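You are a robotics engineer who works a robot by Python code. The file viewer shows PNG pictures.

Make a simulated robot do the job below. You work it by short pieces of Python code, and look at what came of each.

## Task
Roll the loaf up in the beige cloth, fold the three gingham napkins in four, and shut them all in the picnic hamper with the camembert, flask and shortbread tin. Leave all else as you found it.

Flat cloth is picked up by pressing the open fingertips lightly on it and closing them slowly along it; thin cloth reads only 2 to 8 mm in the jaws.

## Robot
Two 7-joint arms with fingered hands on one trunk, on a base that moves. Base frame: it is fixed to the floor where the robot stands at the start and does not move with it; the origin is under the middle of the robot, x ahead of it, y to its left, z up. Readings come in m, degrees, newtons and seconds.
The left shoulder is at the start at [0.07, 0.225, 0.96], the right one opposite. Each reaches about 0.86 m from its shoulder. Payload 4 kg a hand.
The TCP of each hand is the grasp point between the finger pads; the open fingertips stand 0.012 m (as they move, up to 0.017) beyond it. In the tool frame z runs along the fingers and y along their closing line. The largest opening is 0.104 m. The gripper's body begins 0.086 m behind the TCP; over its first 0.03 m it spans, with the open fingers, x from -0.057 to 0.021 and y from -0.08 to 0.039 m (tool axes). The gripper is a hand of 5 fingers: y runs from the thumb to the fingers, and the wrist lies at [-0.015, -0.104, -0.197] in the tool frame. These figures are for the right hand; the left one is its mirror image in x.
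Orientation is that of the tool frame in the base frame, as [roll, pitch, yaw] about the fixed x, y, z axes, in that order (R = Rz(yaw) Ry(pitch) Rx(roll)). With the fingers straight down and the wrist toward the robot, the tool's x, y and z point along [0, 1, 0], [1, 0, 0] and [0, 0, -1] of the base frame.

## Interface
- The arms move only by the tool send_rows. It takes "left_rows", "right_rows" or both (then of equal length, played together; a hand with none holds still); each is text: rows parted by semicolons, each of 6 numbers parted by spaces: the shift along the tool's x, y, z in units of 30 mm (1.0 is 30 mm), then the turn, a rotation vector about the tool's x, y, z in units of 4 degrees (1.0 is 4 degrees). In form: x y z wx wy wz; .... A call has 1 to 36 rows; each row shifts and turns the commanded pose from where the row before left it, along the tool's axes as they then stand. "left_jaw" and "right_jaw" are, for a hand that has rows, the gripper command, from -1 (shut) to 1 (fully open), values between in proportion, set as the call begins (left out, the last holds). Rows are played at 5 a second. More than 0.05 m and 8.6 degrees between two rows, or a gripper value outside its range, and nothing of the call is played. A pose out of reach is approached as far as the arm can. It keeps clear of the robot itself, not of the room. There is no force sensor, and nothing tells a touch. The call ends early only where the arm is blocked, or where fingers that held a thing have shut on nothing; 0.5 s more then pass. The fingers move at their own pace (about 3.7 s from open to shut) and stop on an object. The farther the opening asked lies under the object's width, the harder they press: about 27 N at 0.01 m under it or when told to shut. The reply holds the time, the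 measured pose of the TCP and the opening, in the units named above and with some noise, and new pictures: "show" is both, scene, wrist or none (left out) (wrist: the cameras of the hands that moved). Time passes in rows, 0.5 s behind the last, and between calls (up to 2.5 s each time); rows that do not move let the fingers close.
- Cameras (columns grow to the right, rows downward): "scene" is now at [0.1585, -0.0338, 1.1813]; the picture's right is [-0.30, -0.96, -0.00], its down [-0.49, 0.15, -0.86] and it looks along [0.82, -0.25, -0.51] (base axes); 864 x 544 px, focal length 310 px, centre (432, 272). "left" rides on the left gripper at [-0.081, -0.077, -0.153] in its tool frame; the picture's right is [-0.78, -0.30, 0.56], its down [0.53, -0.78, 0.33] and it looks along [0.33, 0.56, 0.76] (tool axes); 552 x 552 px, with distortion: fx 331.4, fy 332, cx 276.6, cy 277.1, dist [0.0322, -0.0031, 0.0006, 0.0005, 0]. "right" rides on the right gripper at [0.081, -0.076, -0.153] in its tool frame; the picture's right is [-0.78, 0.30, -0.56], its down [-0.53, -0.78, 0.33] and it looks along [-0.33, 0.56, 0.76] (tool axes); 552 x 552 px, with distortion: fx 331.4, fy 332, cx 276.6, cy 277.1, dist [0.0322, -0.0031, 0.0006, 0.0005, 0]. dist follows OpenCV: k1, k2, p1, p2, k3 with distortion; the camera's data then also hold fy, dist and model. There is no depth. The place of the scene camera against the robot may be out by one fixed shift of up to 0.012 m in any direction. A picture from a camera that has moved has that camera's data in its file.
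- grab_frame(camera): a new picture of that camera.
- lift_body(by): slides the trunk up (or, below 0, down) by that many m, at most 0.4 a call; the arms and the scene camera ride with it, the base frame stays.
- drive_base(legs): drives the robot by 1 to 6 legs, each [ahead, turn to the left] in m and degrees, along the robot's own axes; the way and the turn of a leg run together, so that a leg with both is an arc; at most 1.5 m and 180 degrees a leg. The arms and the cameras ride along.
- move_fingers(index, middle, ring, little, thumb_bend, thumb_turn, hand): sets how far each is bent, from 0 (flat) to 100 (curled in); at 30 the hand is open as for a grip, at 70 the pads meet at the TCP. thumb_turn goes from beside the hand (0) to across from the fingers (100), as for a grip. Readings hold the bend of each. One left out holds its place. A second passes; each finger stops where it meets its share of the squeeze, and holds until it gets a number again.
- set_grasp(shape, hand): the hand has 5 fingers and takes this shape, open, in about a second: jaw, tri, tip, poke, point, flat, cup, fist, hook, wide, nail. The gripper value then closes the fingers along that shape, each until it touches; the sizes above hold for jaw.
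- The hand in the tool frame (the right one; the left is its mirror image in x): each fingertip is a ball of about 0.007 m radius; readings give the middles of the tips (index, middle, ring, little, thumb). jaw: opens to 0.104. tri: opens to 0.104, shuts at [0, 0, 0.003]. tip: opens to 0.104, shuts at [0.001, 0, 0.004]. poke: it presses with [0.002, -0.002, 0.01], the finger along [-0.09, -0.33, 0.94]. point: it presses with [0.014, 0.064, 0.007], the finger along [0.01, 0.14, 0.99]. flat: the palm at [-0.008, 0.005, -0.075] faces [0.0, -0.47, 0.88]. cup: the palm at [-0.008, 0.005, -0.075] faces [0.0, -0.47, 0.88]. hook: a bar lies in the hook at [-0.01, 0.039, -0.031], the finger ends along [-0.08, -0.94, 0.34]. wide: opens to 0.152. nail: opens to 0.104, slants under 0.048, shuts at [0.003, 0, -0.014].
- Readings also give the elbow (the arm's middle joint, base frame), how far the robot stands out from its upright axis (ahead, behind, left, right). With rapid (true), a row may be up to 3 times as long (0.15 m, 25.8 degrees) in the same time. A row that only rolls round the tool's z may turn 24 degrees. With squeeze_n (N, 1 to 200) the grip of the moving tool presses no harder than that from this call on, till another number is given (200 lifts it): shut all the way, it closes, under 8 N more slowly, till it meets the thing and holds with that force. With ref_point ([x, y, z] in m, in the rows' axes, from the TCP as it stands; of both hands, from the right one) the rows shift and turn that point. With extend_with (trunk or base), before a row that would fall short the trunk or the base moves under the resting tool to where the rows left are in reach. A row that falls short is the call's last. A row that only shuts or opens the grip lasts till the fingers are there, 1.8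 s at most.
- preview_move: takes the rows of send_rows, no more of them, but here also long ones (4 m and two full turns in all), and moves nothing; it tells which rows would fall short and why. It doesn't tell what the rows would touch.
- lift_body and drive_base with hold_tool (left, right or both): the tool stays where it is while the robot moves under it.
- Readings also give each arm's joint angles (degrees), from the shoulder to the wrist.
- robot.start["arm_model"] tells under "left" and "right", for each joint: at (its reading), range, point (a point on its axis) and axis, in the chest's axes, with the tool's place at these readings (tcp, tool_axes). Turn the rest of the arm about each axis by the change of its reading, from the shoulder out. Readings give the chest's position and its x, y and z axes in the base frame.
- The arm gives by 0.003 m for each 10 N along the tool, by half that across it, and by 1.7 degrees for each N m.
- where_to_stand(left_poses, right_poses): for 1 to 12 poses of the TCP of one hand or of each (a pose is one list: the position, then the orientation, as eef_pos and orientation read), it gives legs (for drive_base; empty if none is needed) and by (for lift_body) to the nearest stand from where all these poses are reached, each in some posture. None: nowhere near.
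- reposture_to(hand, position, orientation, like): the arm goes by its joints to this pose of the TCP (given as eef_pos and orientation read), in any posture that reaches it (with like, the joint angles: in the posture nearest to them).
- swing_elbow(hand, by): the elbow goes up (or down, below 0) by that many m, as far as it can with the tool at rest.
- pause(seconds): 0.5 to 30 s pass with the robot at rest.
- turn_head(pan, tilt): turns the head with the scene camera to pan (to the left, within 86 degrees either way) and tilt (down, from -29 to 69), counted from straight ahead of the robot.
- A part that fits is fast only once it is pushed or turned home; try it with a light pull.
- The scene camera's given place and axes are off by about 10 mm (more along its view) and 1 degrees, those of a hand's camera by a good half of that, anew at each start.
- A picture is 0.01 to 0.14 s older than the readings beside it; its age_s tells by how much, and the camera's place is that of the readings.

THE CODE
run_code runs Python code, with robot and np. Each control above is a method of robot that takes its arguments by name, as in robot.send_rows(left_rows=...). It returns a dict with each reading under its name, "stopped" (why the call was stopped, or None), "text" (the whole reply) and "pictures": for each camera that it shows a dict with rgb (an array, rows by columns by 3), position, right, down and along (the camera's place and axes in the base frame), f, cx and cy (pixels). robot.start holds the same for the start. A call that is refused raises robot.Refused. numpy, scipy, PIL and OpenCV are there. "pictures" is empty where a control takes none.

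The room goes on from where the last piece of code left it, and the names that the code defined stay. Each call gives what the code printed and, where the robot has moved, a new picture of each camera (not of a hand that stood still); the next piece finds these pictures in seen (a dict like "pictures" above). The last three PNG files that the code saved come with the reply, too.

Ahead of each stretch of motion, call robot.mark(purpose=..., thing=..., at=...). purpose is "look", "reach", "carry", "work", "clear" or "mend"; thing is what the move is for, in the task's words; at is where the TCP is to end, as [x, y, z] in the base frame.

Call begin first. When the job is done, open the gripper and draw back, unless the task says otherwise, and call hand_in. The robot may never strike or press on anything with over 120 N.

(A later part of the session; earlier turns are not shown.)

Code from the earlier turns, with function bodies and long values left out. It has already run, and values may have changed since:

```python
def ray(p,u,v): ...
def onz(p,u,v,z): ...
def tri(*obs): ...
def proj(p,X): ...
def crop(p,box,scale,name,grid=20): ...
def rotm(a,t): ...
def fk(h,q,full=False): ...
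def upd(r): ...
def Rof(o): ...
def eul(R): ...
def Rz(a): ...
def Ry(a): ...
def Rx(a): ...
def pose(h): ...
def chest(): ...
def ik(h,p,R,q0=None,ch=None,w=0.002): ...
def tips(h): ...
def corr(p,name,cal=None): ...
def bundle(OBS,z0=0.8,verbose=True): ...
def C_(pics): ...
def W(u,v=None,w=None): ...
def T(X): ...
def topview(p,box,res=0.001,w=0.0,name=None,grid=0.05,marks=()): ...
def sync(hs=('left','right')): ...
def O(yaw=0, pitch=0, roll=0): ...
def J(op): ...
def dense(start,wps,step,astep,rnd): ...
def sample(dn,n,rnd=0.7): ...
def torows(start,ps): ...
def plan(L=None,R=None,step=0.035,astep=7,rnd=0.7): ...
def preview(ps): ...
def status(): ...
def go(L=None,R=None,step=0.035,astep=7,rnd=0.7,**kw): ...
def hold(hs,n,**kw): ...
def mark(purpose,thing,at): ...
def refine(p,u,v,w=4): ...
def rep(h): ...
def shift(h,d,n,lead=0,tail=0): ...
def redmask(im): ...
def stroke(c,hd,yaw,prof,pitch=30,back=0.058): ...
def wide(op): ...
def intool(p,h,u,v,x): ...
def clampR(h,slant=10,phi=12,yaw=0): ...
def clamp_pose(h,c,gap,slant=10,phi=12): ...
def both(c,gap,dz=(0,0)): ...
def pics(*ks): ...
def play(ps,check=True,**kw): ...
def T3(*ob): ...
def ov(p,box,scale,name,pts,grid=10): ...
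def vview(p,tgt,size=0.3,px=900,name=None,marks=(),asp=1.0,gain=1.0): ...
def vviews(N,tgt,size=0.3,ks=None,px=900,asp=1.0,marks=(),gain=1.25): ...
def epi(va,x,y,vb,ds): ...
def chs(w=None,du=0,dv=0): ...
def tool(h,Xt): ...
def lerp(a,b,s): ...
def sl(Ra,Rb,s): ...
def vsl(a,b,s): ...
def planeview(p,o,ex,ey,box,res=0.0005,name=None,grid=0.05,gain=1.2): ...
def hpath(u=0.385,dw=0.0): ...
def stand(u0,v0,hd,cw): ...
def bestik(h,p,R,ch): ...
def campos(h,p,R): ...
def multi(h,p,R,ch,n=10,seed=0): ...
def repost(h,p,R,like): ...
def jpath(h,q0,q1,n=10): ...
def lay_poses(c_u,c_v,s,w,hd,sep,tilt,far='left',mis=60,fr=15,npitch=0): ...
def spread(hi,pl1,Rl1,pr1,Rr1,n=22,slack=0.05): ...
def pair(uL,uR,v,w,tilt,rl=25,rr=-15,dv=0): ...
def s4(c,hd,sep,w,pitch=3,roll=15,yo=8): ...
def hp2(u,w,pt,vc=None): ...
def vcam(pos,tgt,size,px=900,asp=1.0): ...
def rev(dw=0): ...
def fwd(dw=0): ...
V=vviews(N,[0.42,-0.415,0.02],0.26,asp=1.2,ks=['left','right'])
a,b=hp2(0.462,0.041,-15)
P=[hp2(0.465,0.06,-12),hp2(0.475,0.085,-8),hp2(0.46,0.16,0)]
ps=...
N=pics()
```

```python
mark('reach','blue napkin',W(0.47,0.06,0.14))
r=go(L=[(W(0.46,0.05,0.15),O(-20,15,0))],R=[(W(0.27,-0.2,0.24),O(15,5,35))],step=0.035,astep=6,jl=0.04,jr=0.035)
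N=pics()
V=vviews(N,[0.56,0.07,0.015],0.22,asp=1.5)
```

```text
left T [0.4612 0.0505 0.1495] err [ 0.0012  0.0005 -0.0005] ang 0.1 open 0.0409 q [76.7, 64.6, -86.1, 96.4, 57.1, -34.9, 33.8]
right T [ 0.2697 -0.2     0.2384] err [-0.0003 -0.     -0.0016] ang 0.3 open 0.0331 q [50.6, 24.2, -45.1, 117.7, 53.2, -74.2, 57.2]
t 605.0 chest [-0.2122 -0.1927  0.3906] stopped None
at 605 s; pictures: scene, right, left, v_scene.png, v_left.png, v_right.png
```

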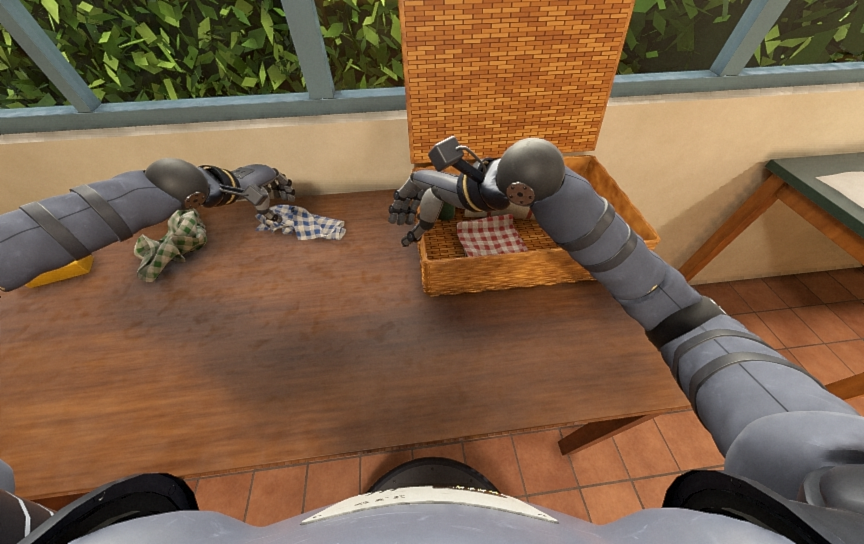

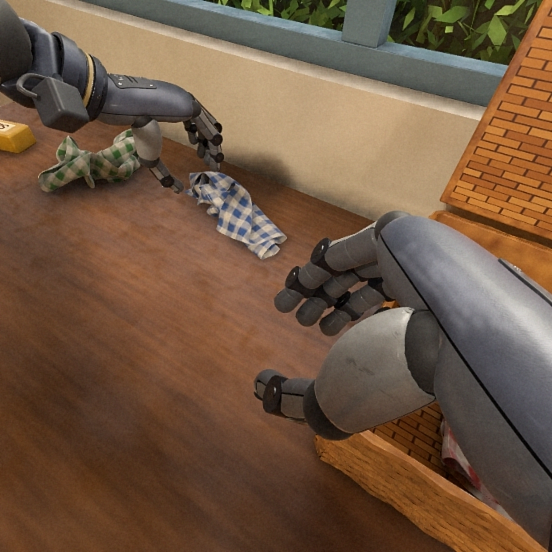

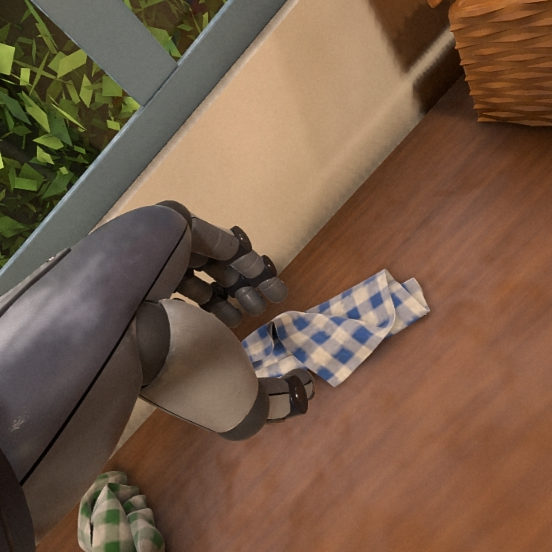

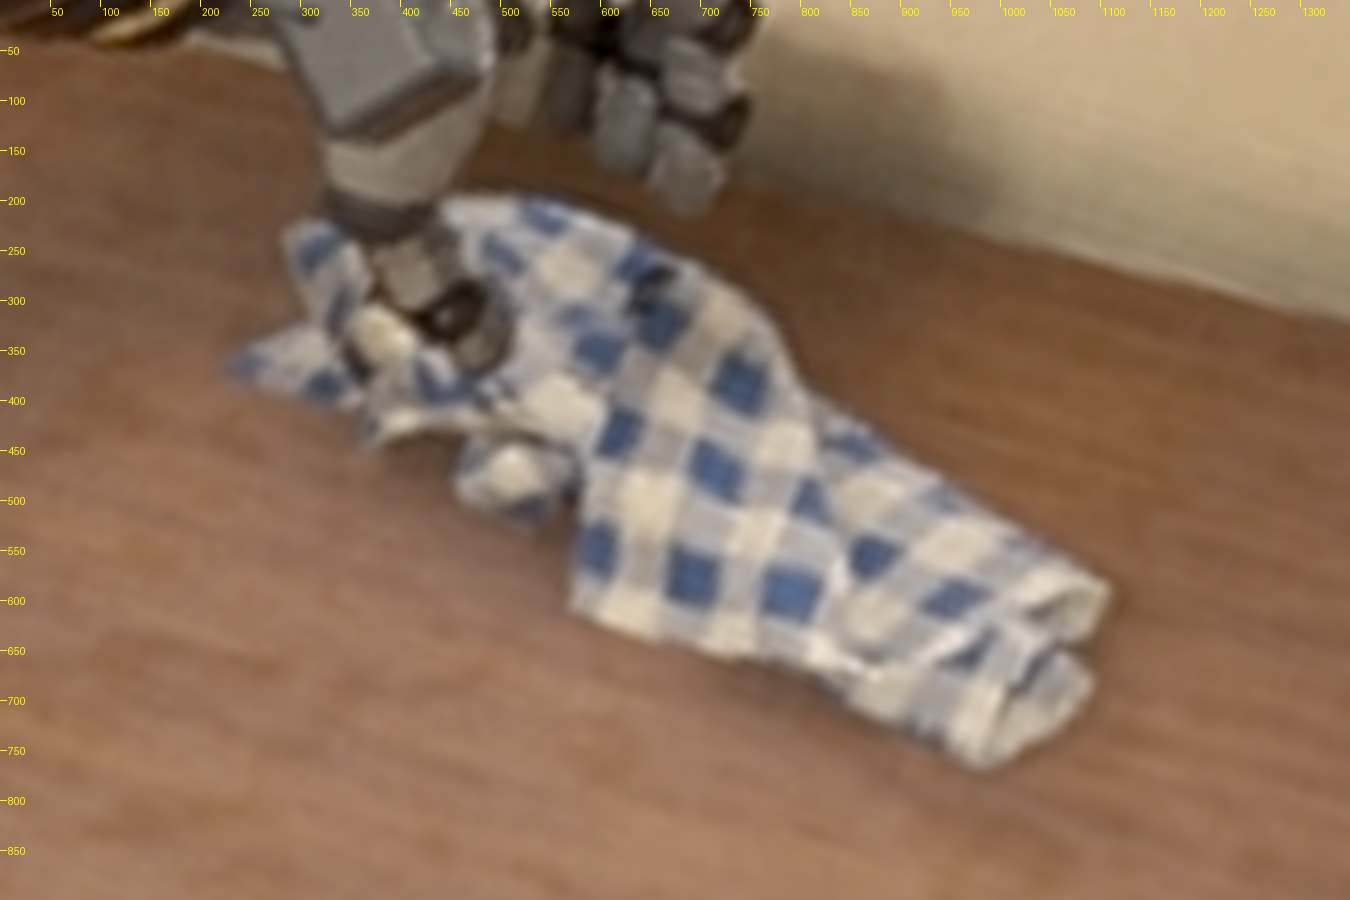

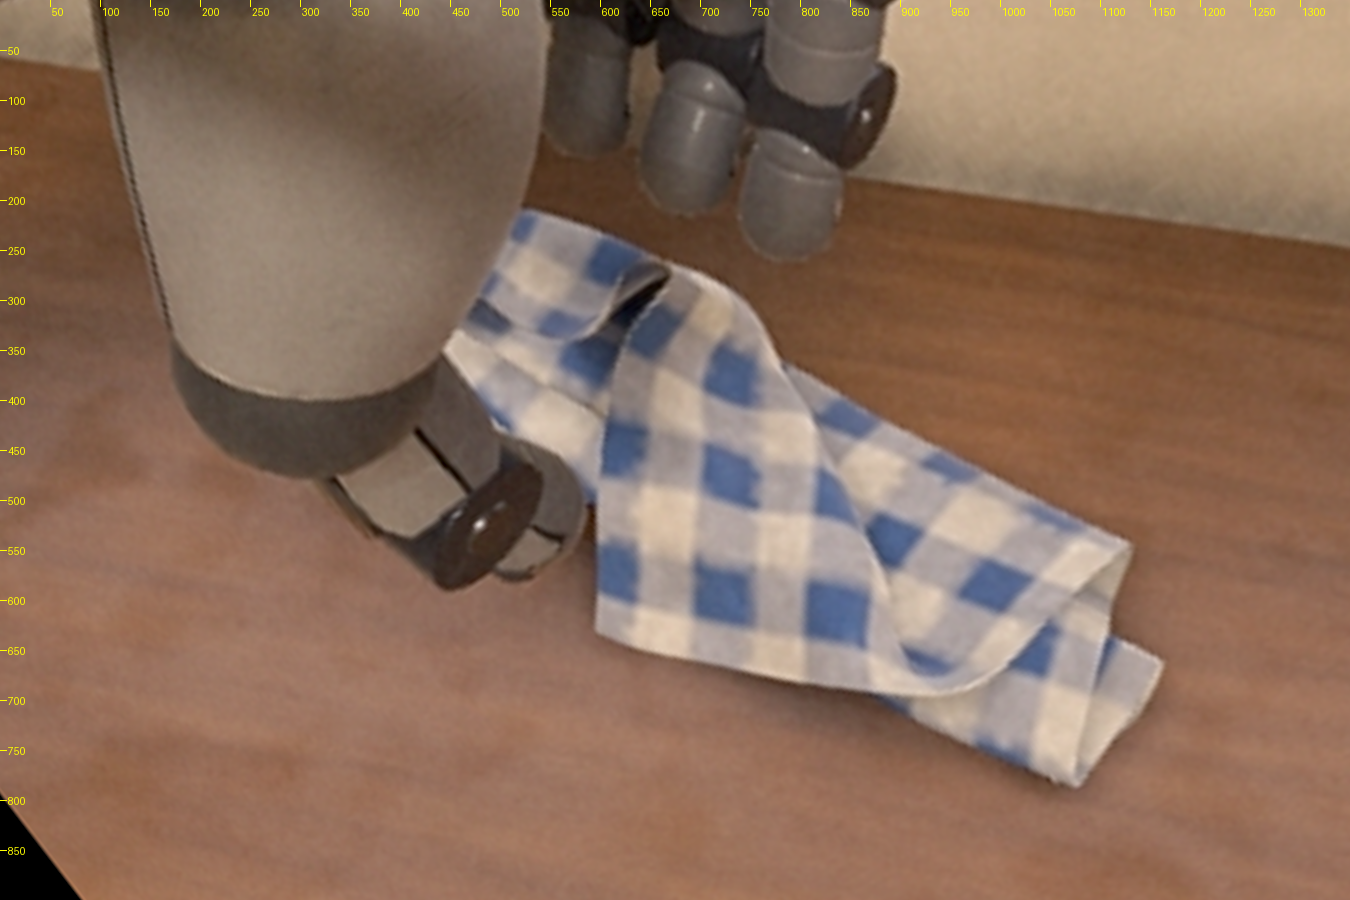

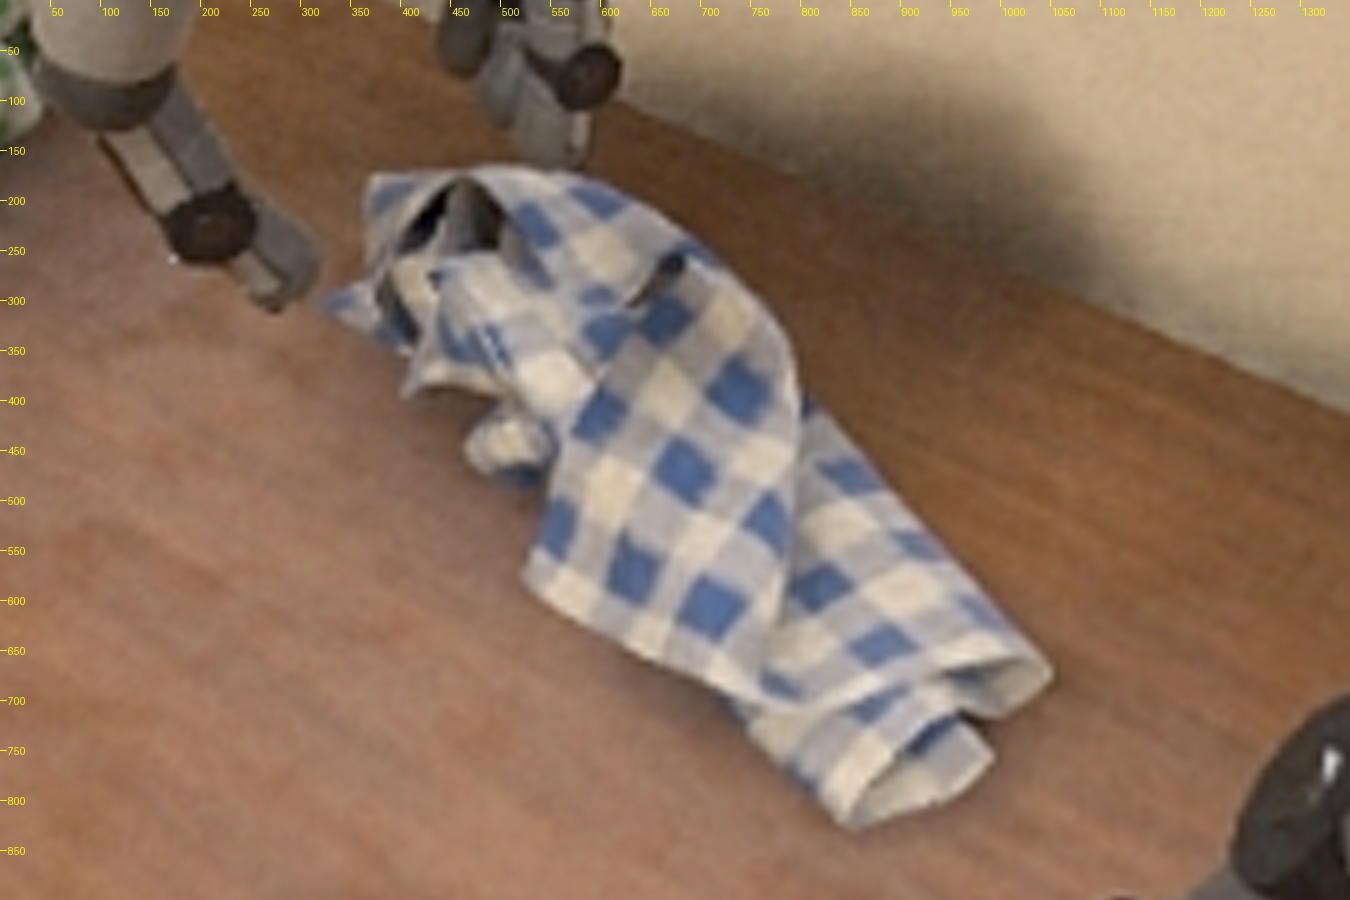

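```python
status()
print(T3((V['left'],597,632),(V['scene'],570,603),(V['right'],523,575)))
print(T3((V['left'],597,632),(V['scene'],570,603)))
print(T3((V['left'],597,632),(V['right'],523,575)))
for a,b in [((618,572),(557,528)),((724,594),(633,568)),((837,611),(711,607)),((900,693),(760,700)),((605,420),(595,390))]:
    print(T3((V['left'],)+a,(V['right'],)+b))
N=pics()
V=vviews(N,[0.56,0.07,0.015],0.22,asp=1.5)
```

```text
left T [0.4612 0.0505 0.1495] err [ 0.0012  0.0005 -0.0005] ang 0.1 open 0.0409 q [76.7, 64.6, -86.1, 96.4, 57.1, -34.9, 33.8]
right T [ 0.2697 -0.2     0.2384] err [-0.0003 -0.     -0.0016] ang 0.3 open 0.0331 q [50.6, 24.2, -45.1, 117.7, 53.2, -74.2, 57.2]
t 605.0 chest [-0.2122 -0.1927  0.3906] stopped None
(array([0.512 , 0.077 , 0.0023]), [0.0001, 0.0006, 0.0005])
(array([0.5136, 0.0775, 0.0001]), [0.0, 0.0])
(array([0.5117, 0.0768, 0.0032]), [0.0001, 0.0001])
(array([0.522 , 0.0745, 0.0127]), [0.0003, 0.0003])
(array([0.5198, 0.0492, 0.0155]), [0.0001, 0.0001])
(array([0.5173, 0.0237, 0.0201]), [0.0004, 0.0004])
(array([0.5125, 0.0069, 0.0037]), [0.0012, 0.0012])
(array([0.5469, 0.0836, 0.0351]), [0.0006, 0.0006])
at 605 s; pictures: v_scene.png, v_left.png, v_right.png
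```

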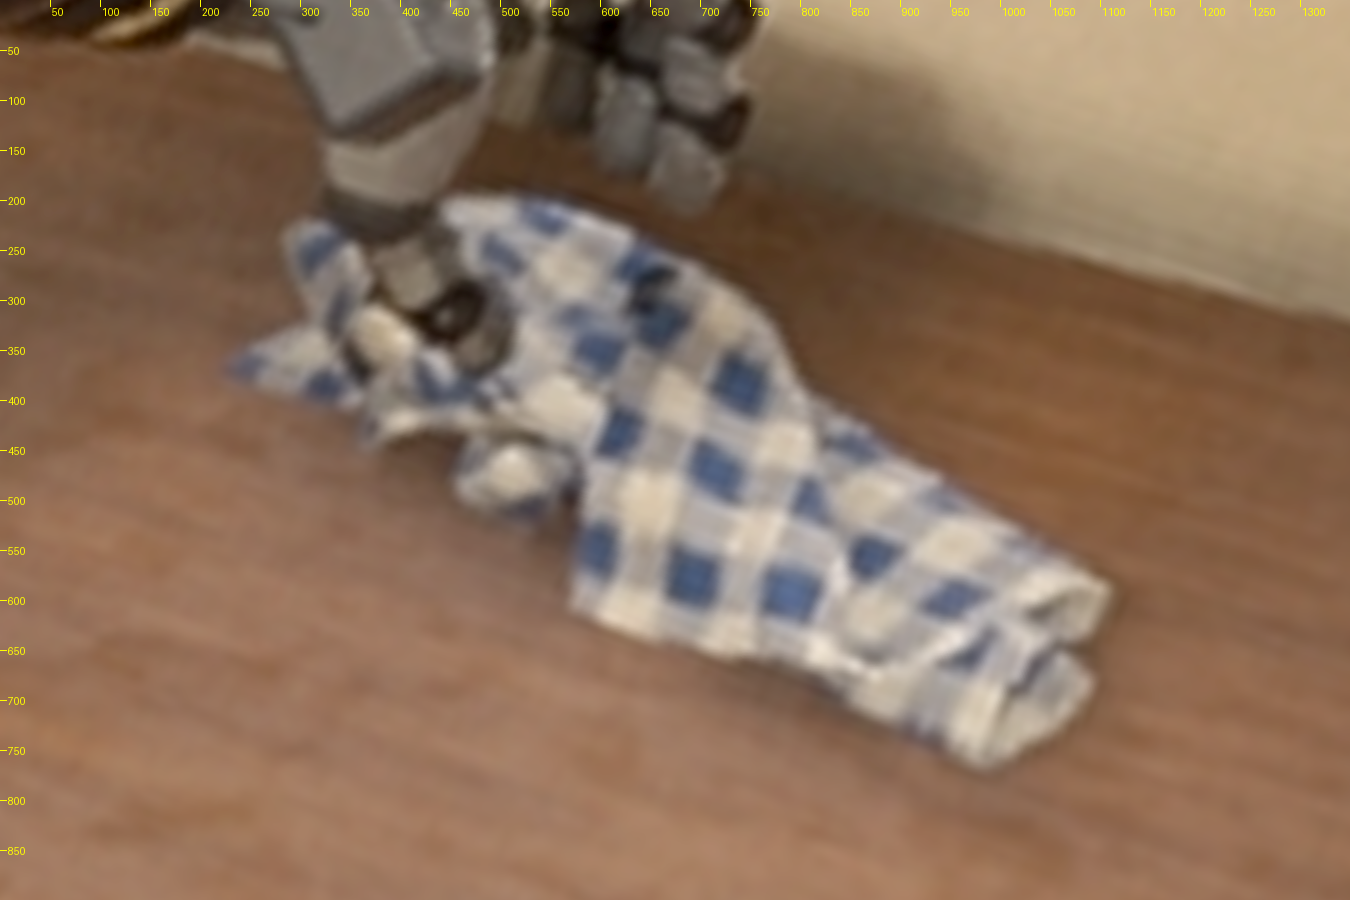

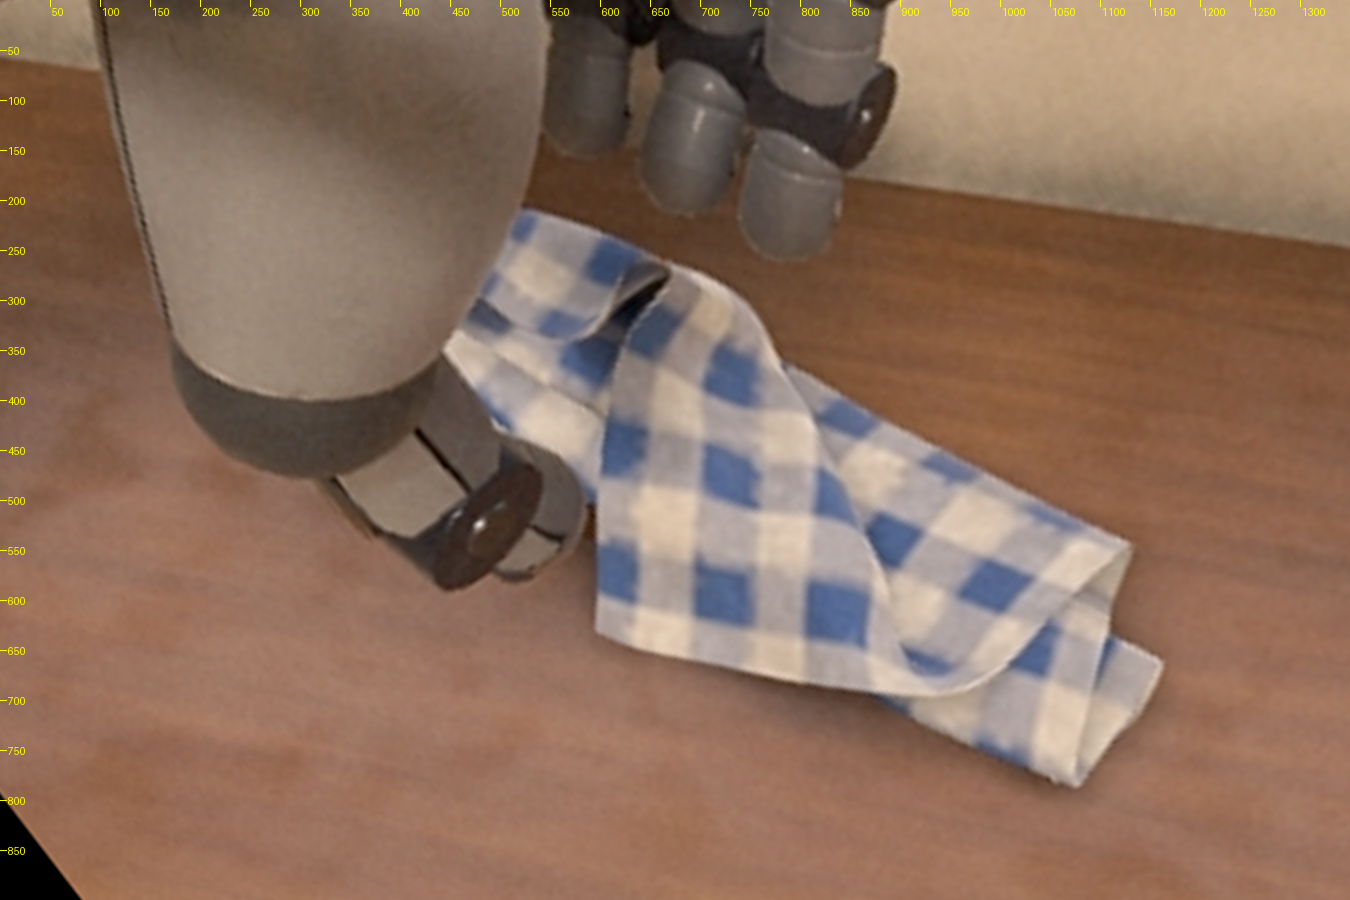

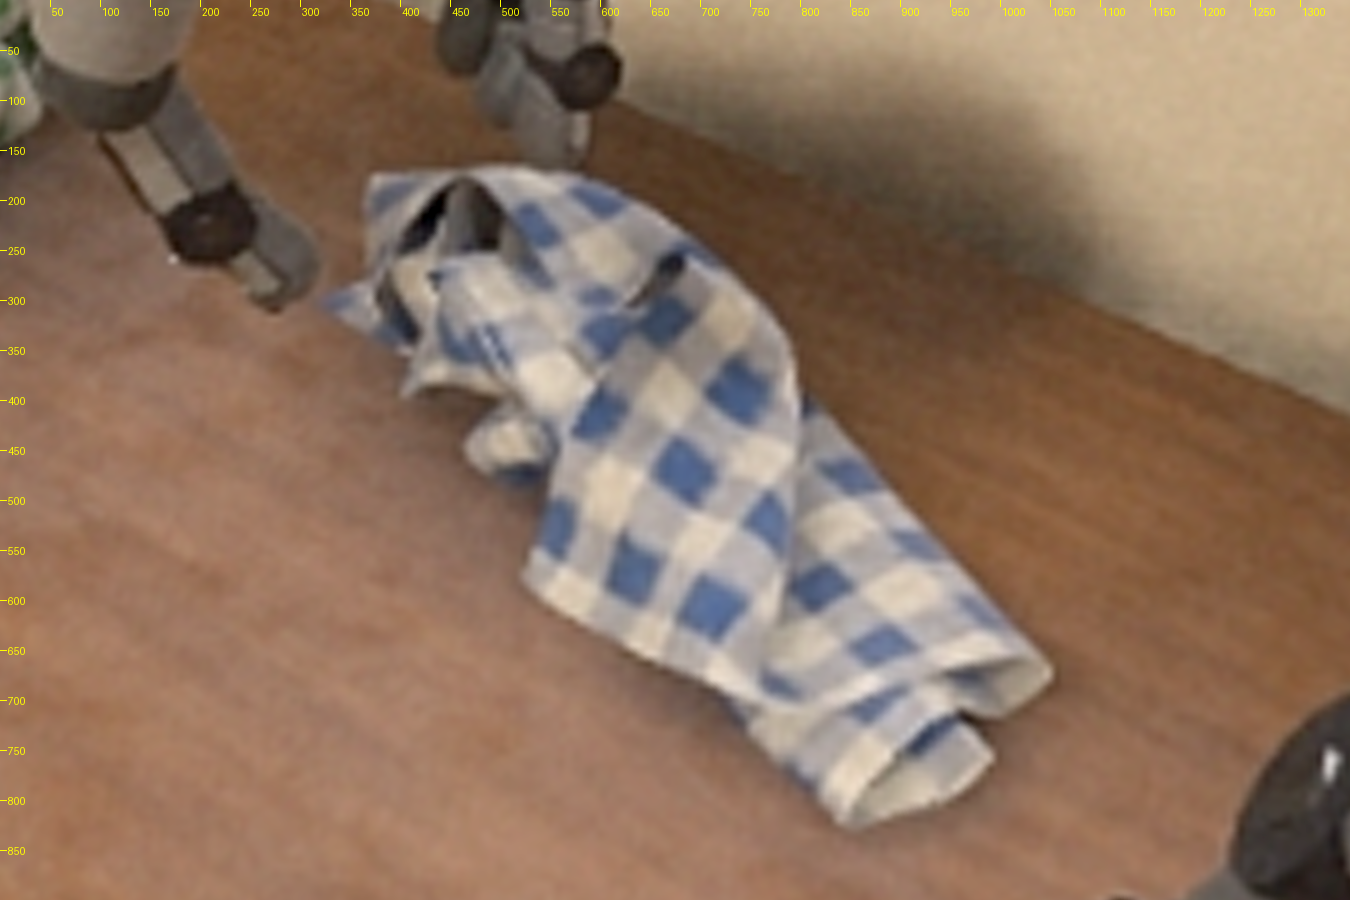

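```python
V=vviews(N,[0.56,0.135,0.02],0.13,asp=1.5)
```

```text
at 605 s; pictures: v_scene.png, v_left.png, v_right.png
```

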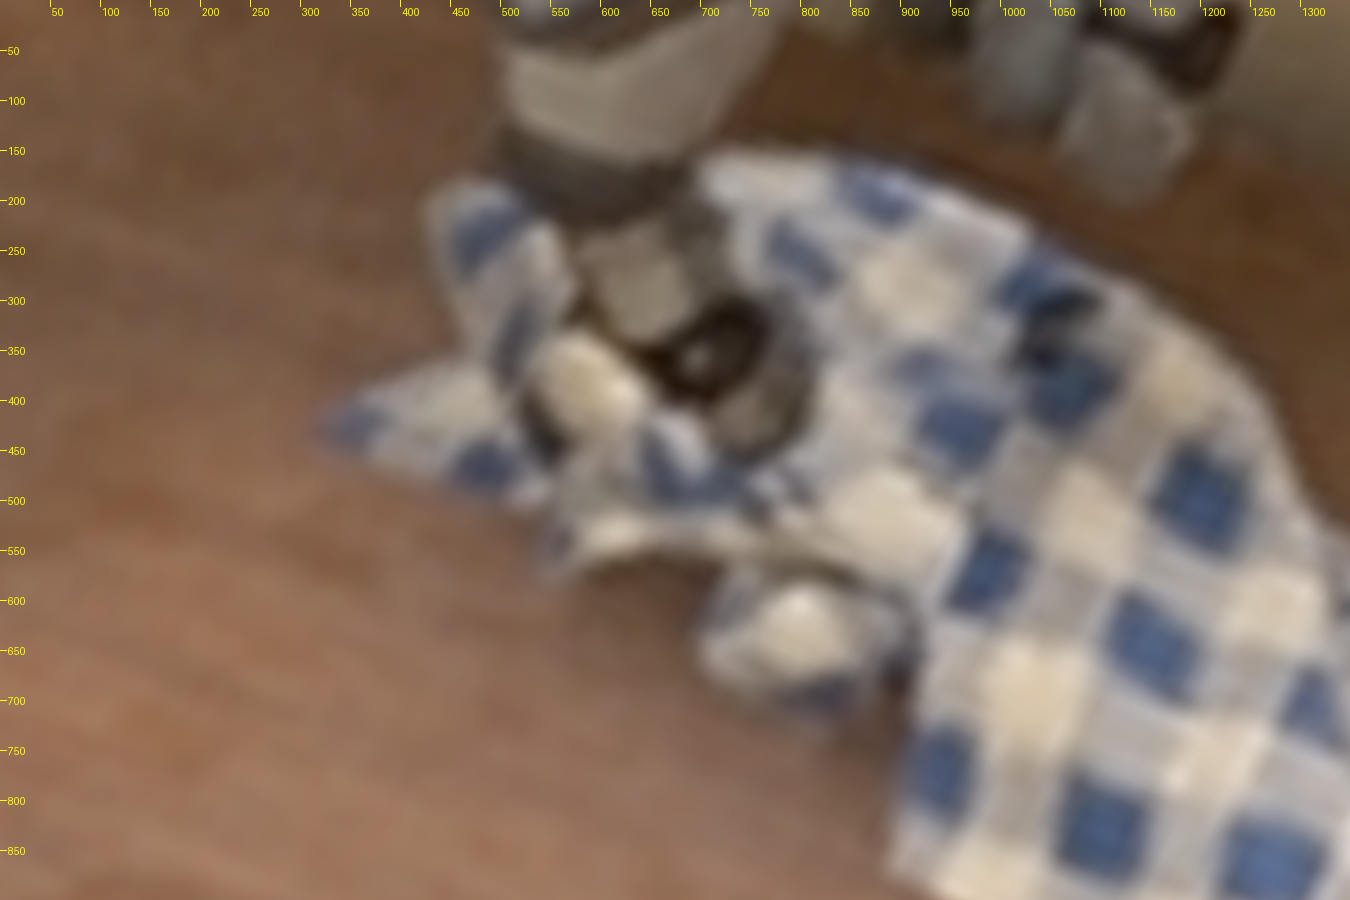

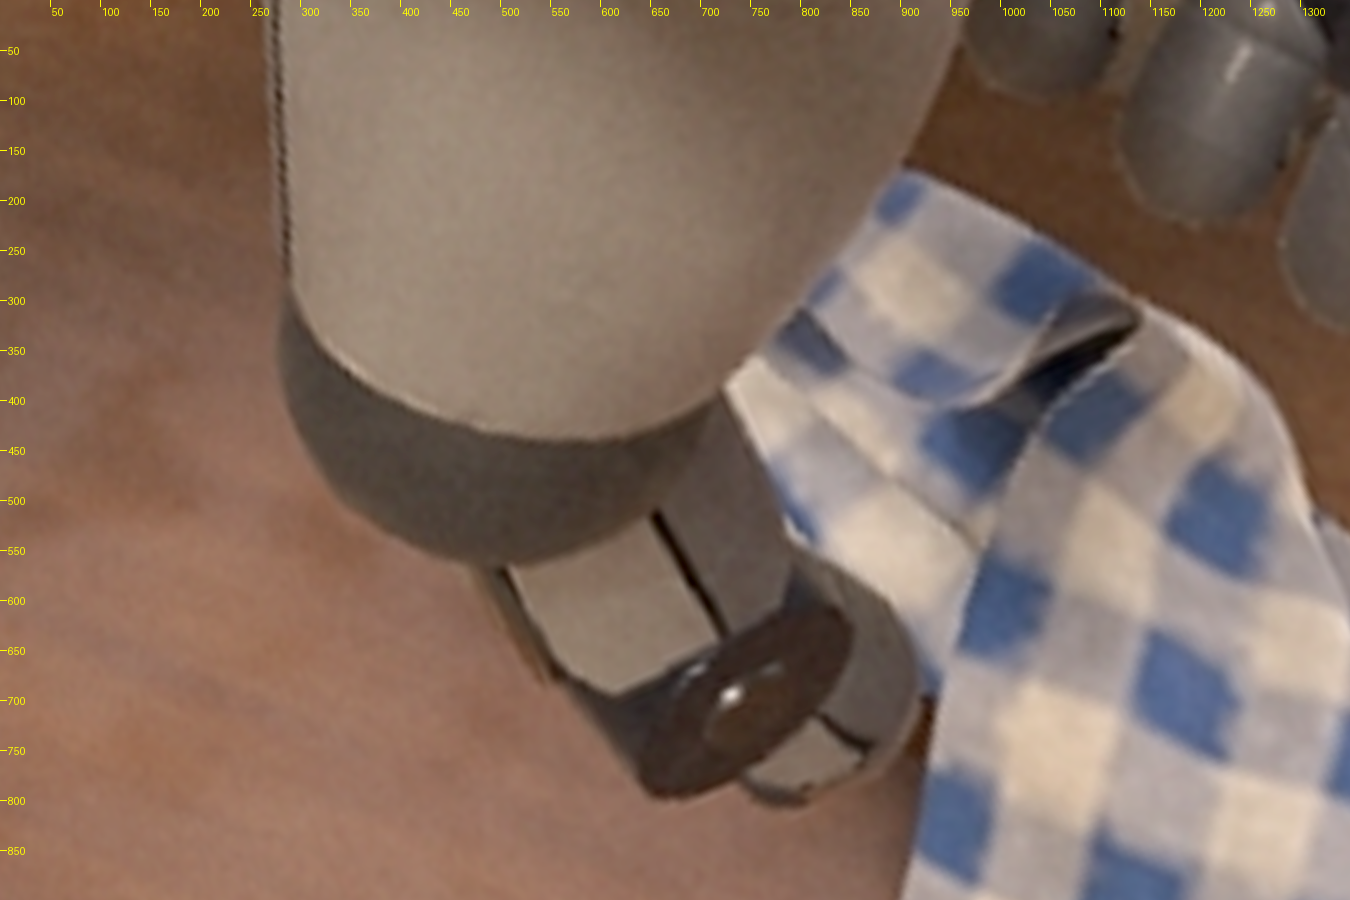

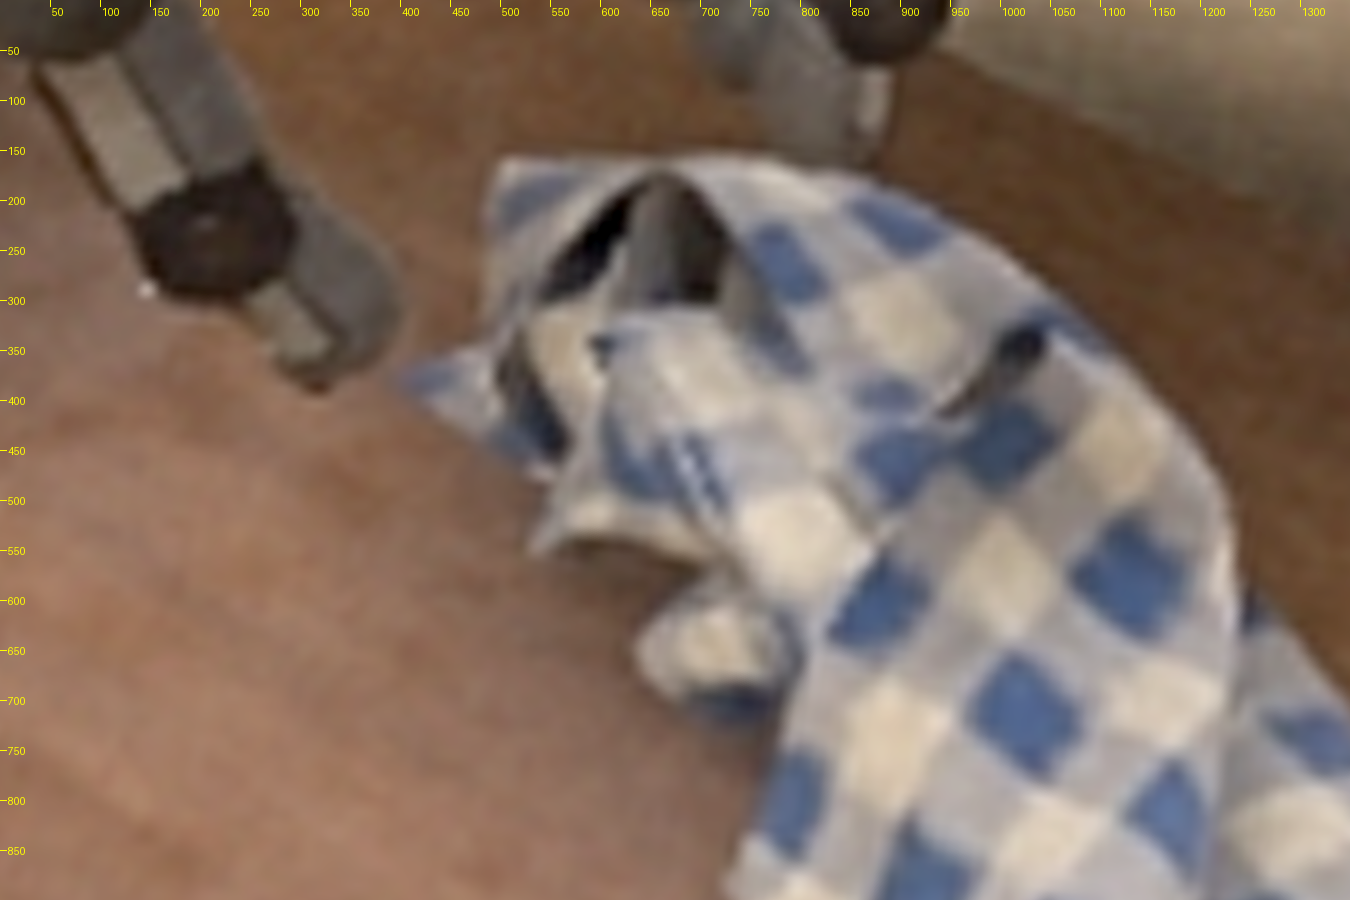

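```python
for n,a,b in [('small tip',(547,578),(530,553)),('left tip',(312,430),(395,382)),('loop',(800,630),(720,650)),('topleft',(435,195),(505,160)),('cream',(612,535),(600,515)),('sq',(795,255),(780,260)),('sq2',(875,195),(895,225)),('cream2',(910,285),(905,320)),('big',(880,515),(795,535))]:
    print(n,T3((V['scene'],)+a,(V['right'],)+b))
```

```text
small tip (array([0.5413, 0.1461, 0.0054]), [0.0, 0.0])
left tip (array([0.5599, 0.1963, 0.0019]), [0.0002, 0.0002])
loop (array([0.5373, 0.1033, 0.0142]), [0.0004, 0.0004])
topleft (array([0.5676, 0.1783, 0.0465]), [0.0002, 0.0002])
cream (array([0.5491, 0.1395, 0.011 ]), [0.0005, 0.0005])
sq (array([0.5627, 0.1174, 0.0593]), [0.0004, 0.0004])
sq2 (array([0.5839, 0.1153, 0.0567]), [0.0001, 0.0001])
cream2 (array([0.576 , 0.1057, 0.049 ]), [0.0, 0.0])
big (array([0.5409, 0.093 , 0.0368]), [0.0002, 0.0002])
at 605 s; pictures: none, as the robot has not moved
```

```python
R0=O(-15,12,0)
g=W(0.528,0.052,0.025)
mark('reach','blue gingham napkin',g)
go(L=[(W(0.515,0.054,0.085),R0),(g,R0,0.015)],jl=0.154,sq=12)
hold(['left'],11,jl=-1,sq=12)
status()
N=pics('scene','left','right');V=vviews(N,[0.535,0.06,0.025],0.2,asp=1.5)
```

```text
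left T [0.5293 0.0523 0.025 ] err [ 0.0013  0.0003 -0.    ] ang 0.3 open 0.0957 q [68.2, 47.4, -89.0, 68.0, 56.7, -24.1, 31.7]
right T [ 0.27   -0.2001  0.2383] err [-0.     -0.0001 -0.0017] ang 0.3 open 0.0331 q [50.6, 24.2, -45.1, 117.7, 53.3, -74.2, 57.2]
t 607.3 chest [-0.2121 -0.1924  0.3899] stopped None
left T [0.5295 0.0523 0.0248] err [ 0.0015  0.0003 -0.0002] ang 0.3 open 0.0 q [68.2, 47.4, -89.0, 67.9, 56.7, -24.1, 31.7]
right T [ 0.27   -0.2002  0.2382] err [-0.     -0.0002 -0.0018] ang 0.4 open 0.0331 q [50.6, 24.2, -45.1, 117.7, 53.3, -74.2, 57.2]
t 613.4 chest [-0.2121 -0.1924  0.3899] stopped None
left T [0.5295 0.0523 0.0248] err [ 0.0015  0.0003 -0.0002] ang 0.3 open 0.0 q [68.2, 47.4, -89.0, 67.9, 56.7, -24.1, 31.7]
right T [ 0.27   -0.2002  0.2382] err [-0.     -0.0002 -0.0018] ang 0.4 open 0.0331 q [50.6, 24.2, -45.1, 117.7, 53.3, -74.2, 57.2]
t 613.4 chest [-0.2121 -0.1924  0.3899] stopped None
at 613 s; pictures: scene, left, v_scene.png, v_left.png, v_right.png
```

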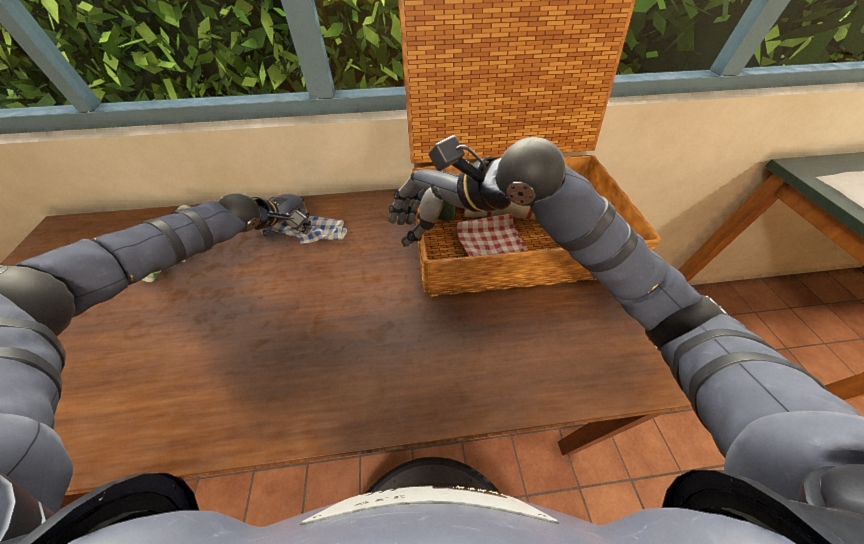

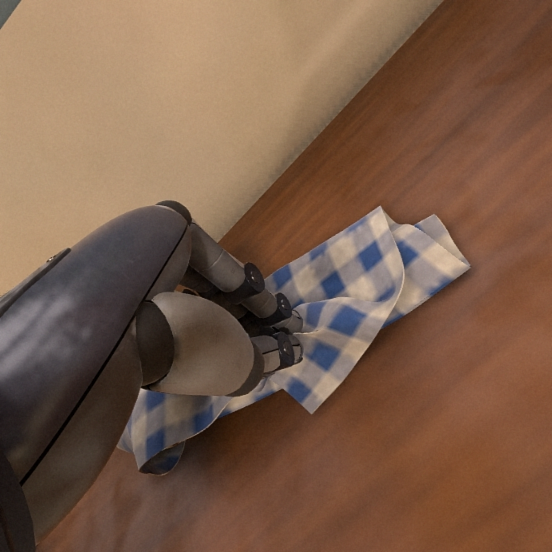

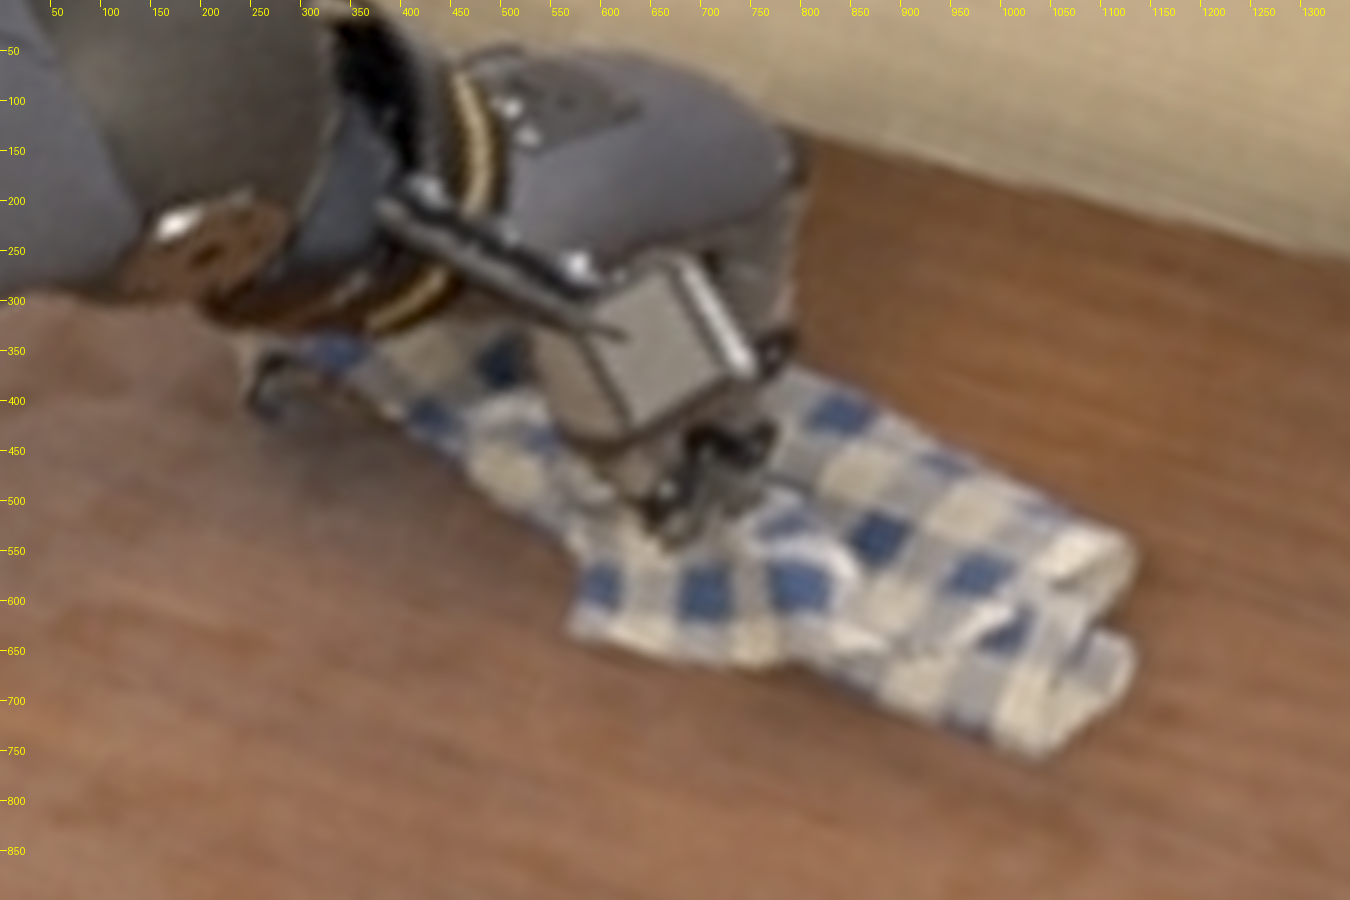

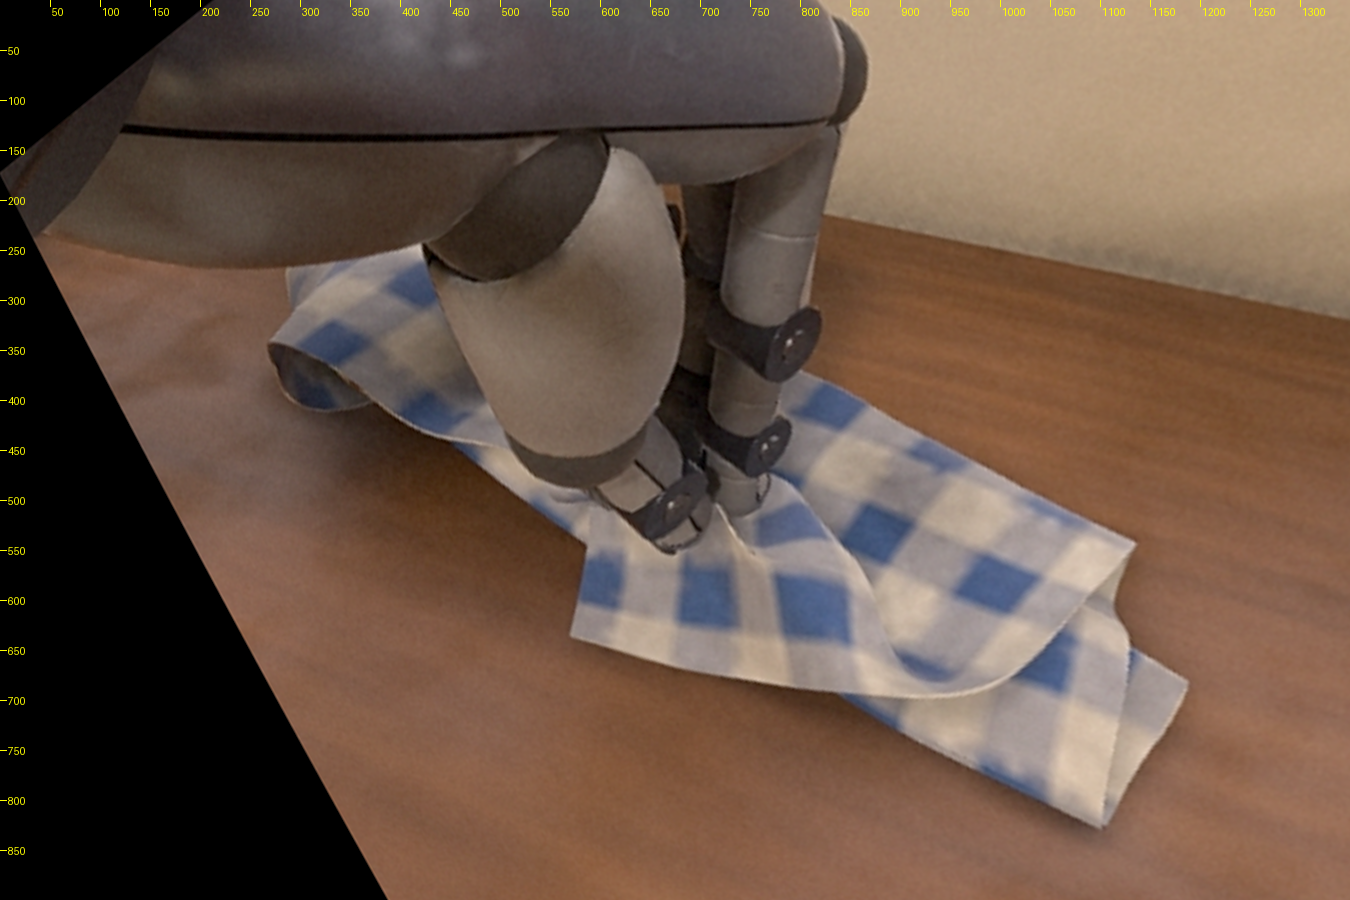

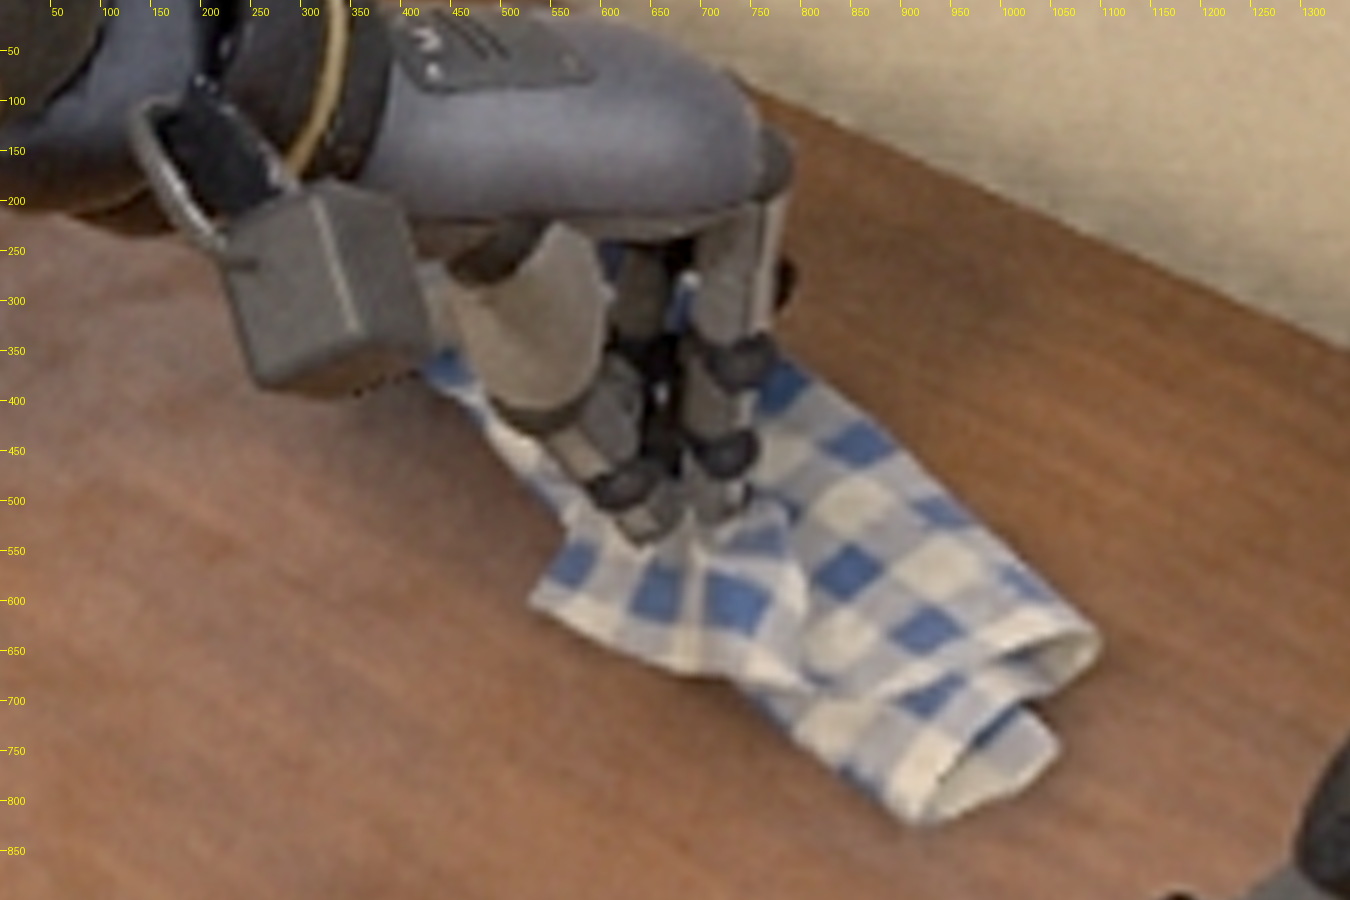

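```python
for p,o in [((0.34,0.0,0.30),(-30,25,-10)),((0.34,0.0,0.30),(-30,25,-30)),((0.33,-0.02,0.30),(-25,10,-40)),((0.33,-0.02,0.30),(-20,0,-60))]:
    print(p,o,ik('left',W(*p),O(*o)))
for y in (0,20,40,60):
    print('right',y,ik('right',W(0.33,-0.03,0.15),O(y,0,72),ch=chs(0.6)))
```

```text
(0.34, 0.0, 0.3) (-30, 25, -10) (array([ 83.1,  82. , -74.8, 121.4,  82.6, -35.6,  22.4]), 0.0, 0.0, array([ 0.527, -0.757,  1.187]))
(0.34, 0.0, 0.3) (-30, 25, -30) (array([ 68.8,  80.8, -63.9, 109.5, 124.6, -34.6,  -9.9]), 0.0, 0.0, array([ 0.53 , -0.759,  1.173]))
(0.33, -0.02, 0.3) (-25, 10, -40) (array([ 73.9,  75.8, -65.6, 106.7, 119. , -46. ,  11.9]), 0.0, 0.0, array([ 0.559, -0.767,  1.17 ]))
(0.33, -0.02, 0.3) (-20, 0, -60) (array([ 64.4,  74.4, -60. , 100.5, 134.4, -47.9,  14.6]), 0.0, 0.0, array([ 0.561, -0.769,  1.153]))
right 0 (array([ 39.7,  -0.6, -83.8,  49.1,  43.8,  12.2,  80.1]), 0.0, 0.0, array([ 0.659, -1.511,  1.148]))
right 20 (array([ 43.8, -20.5,  -8.6,   7.5,  90.5, -50.6, -45.1]), 0.0001, 0.0, array([ 0.676, -1.416,  1.191]))
right 40 (array([ 50.6, -17.6, -70.8,   7.2, 141.6, -56.4, -41.7]), 0.0274, 8.2, array([ 0.691, -1.417,  1.209]))
right 60 (array([ 54.1, -18.3, -72.9,   7.1, 133.9, -64.8, -41. ]), 0.0548, 17.1, array([ 0.701, -1.414,  1.225]))
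at 613 s; pictures: none, as the robot has not moved
```

```python
mark('carry','blue gingham napkin',W(0.30,-0.02,0.50))
go(L=[(W(0.50,0.05,0.13),O(-17,12,-8),0.022),(W(0.30,-0.02,0.33),O(-25,10,-40),0.028)],quiet=True)
r=robot.lift_body(by=0.17);upd(r);sync();status()
N=pics();V=vviews(N,[0.30,-0.02,0.32],0.5,asp=0.9,ks=['scene','right'])
```

```text
left T [ 0.3009 -0.0195  0.4988] err [0. 0. 0.] ang 0.0 open 0.0 q [85.4, 80.2, -73.6, 112.4, 120.4, -46.6, 16.3]
right T [ 0.2696 -0.1996  0.4076] err [0. 0. 0.] ang 0.0 open 0.0331 q [50.8, 24.4, -45.4, 117.8, 53.3, -74.1, 57.5]
t 620.2 chest [-0.2118 -0.1923  0.5597] stopped None
at 621 s; pictures: scene, right, left, v_scene.png, v_right.png
```

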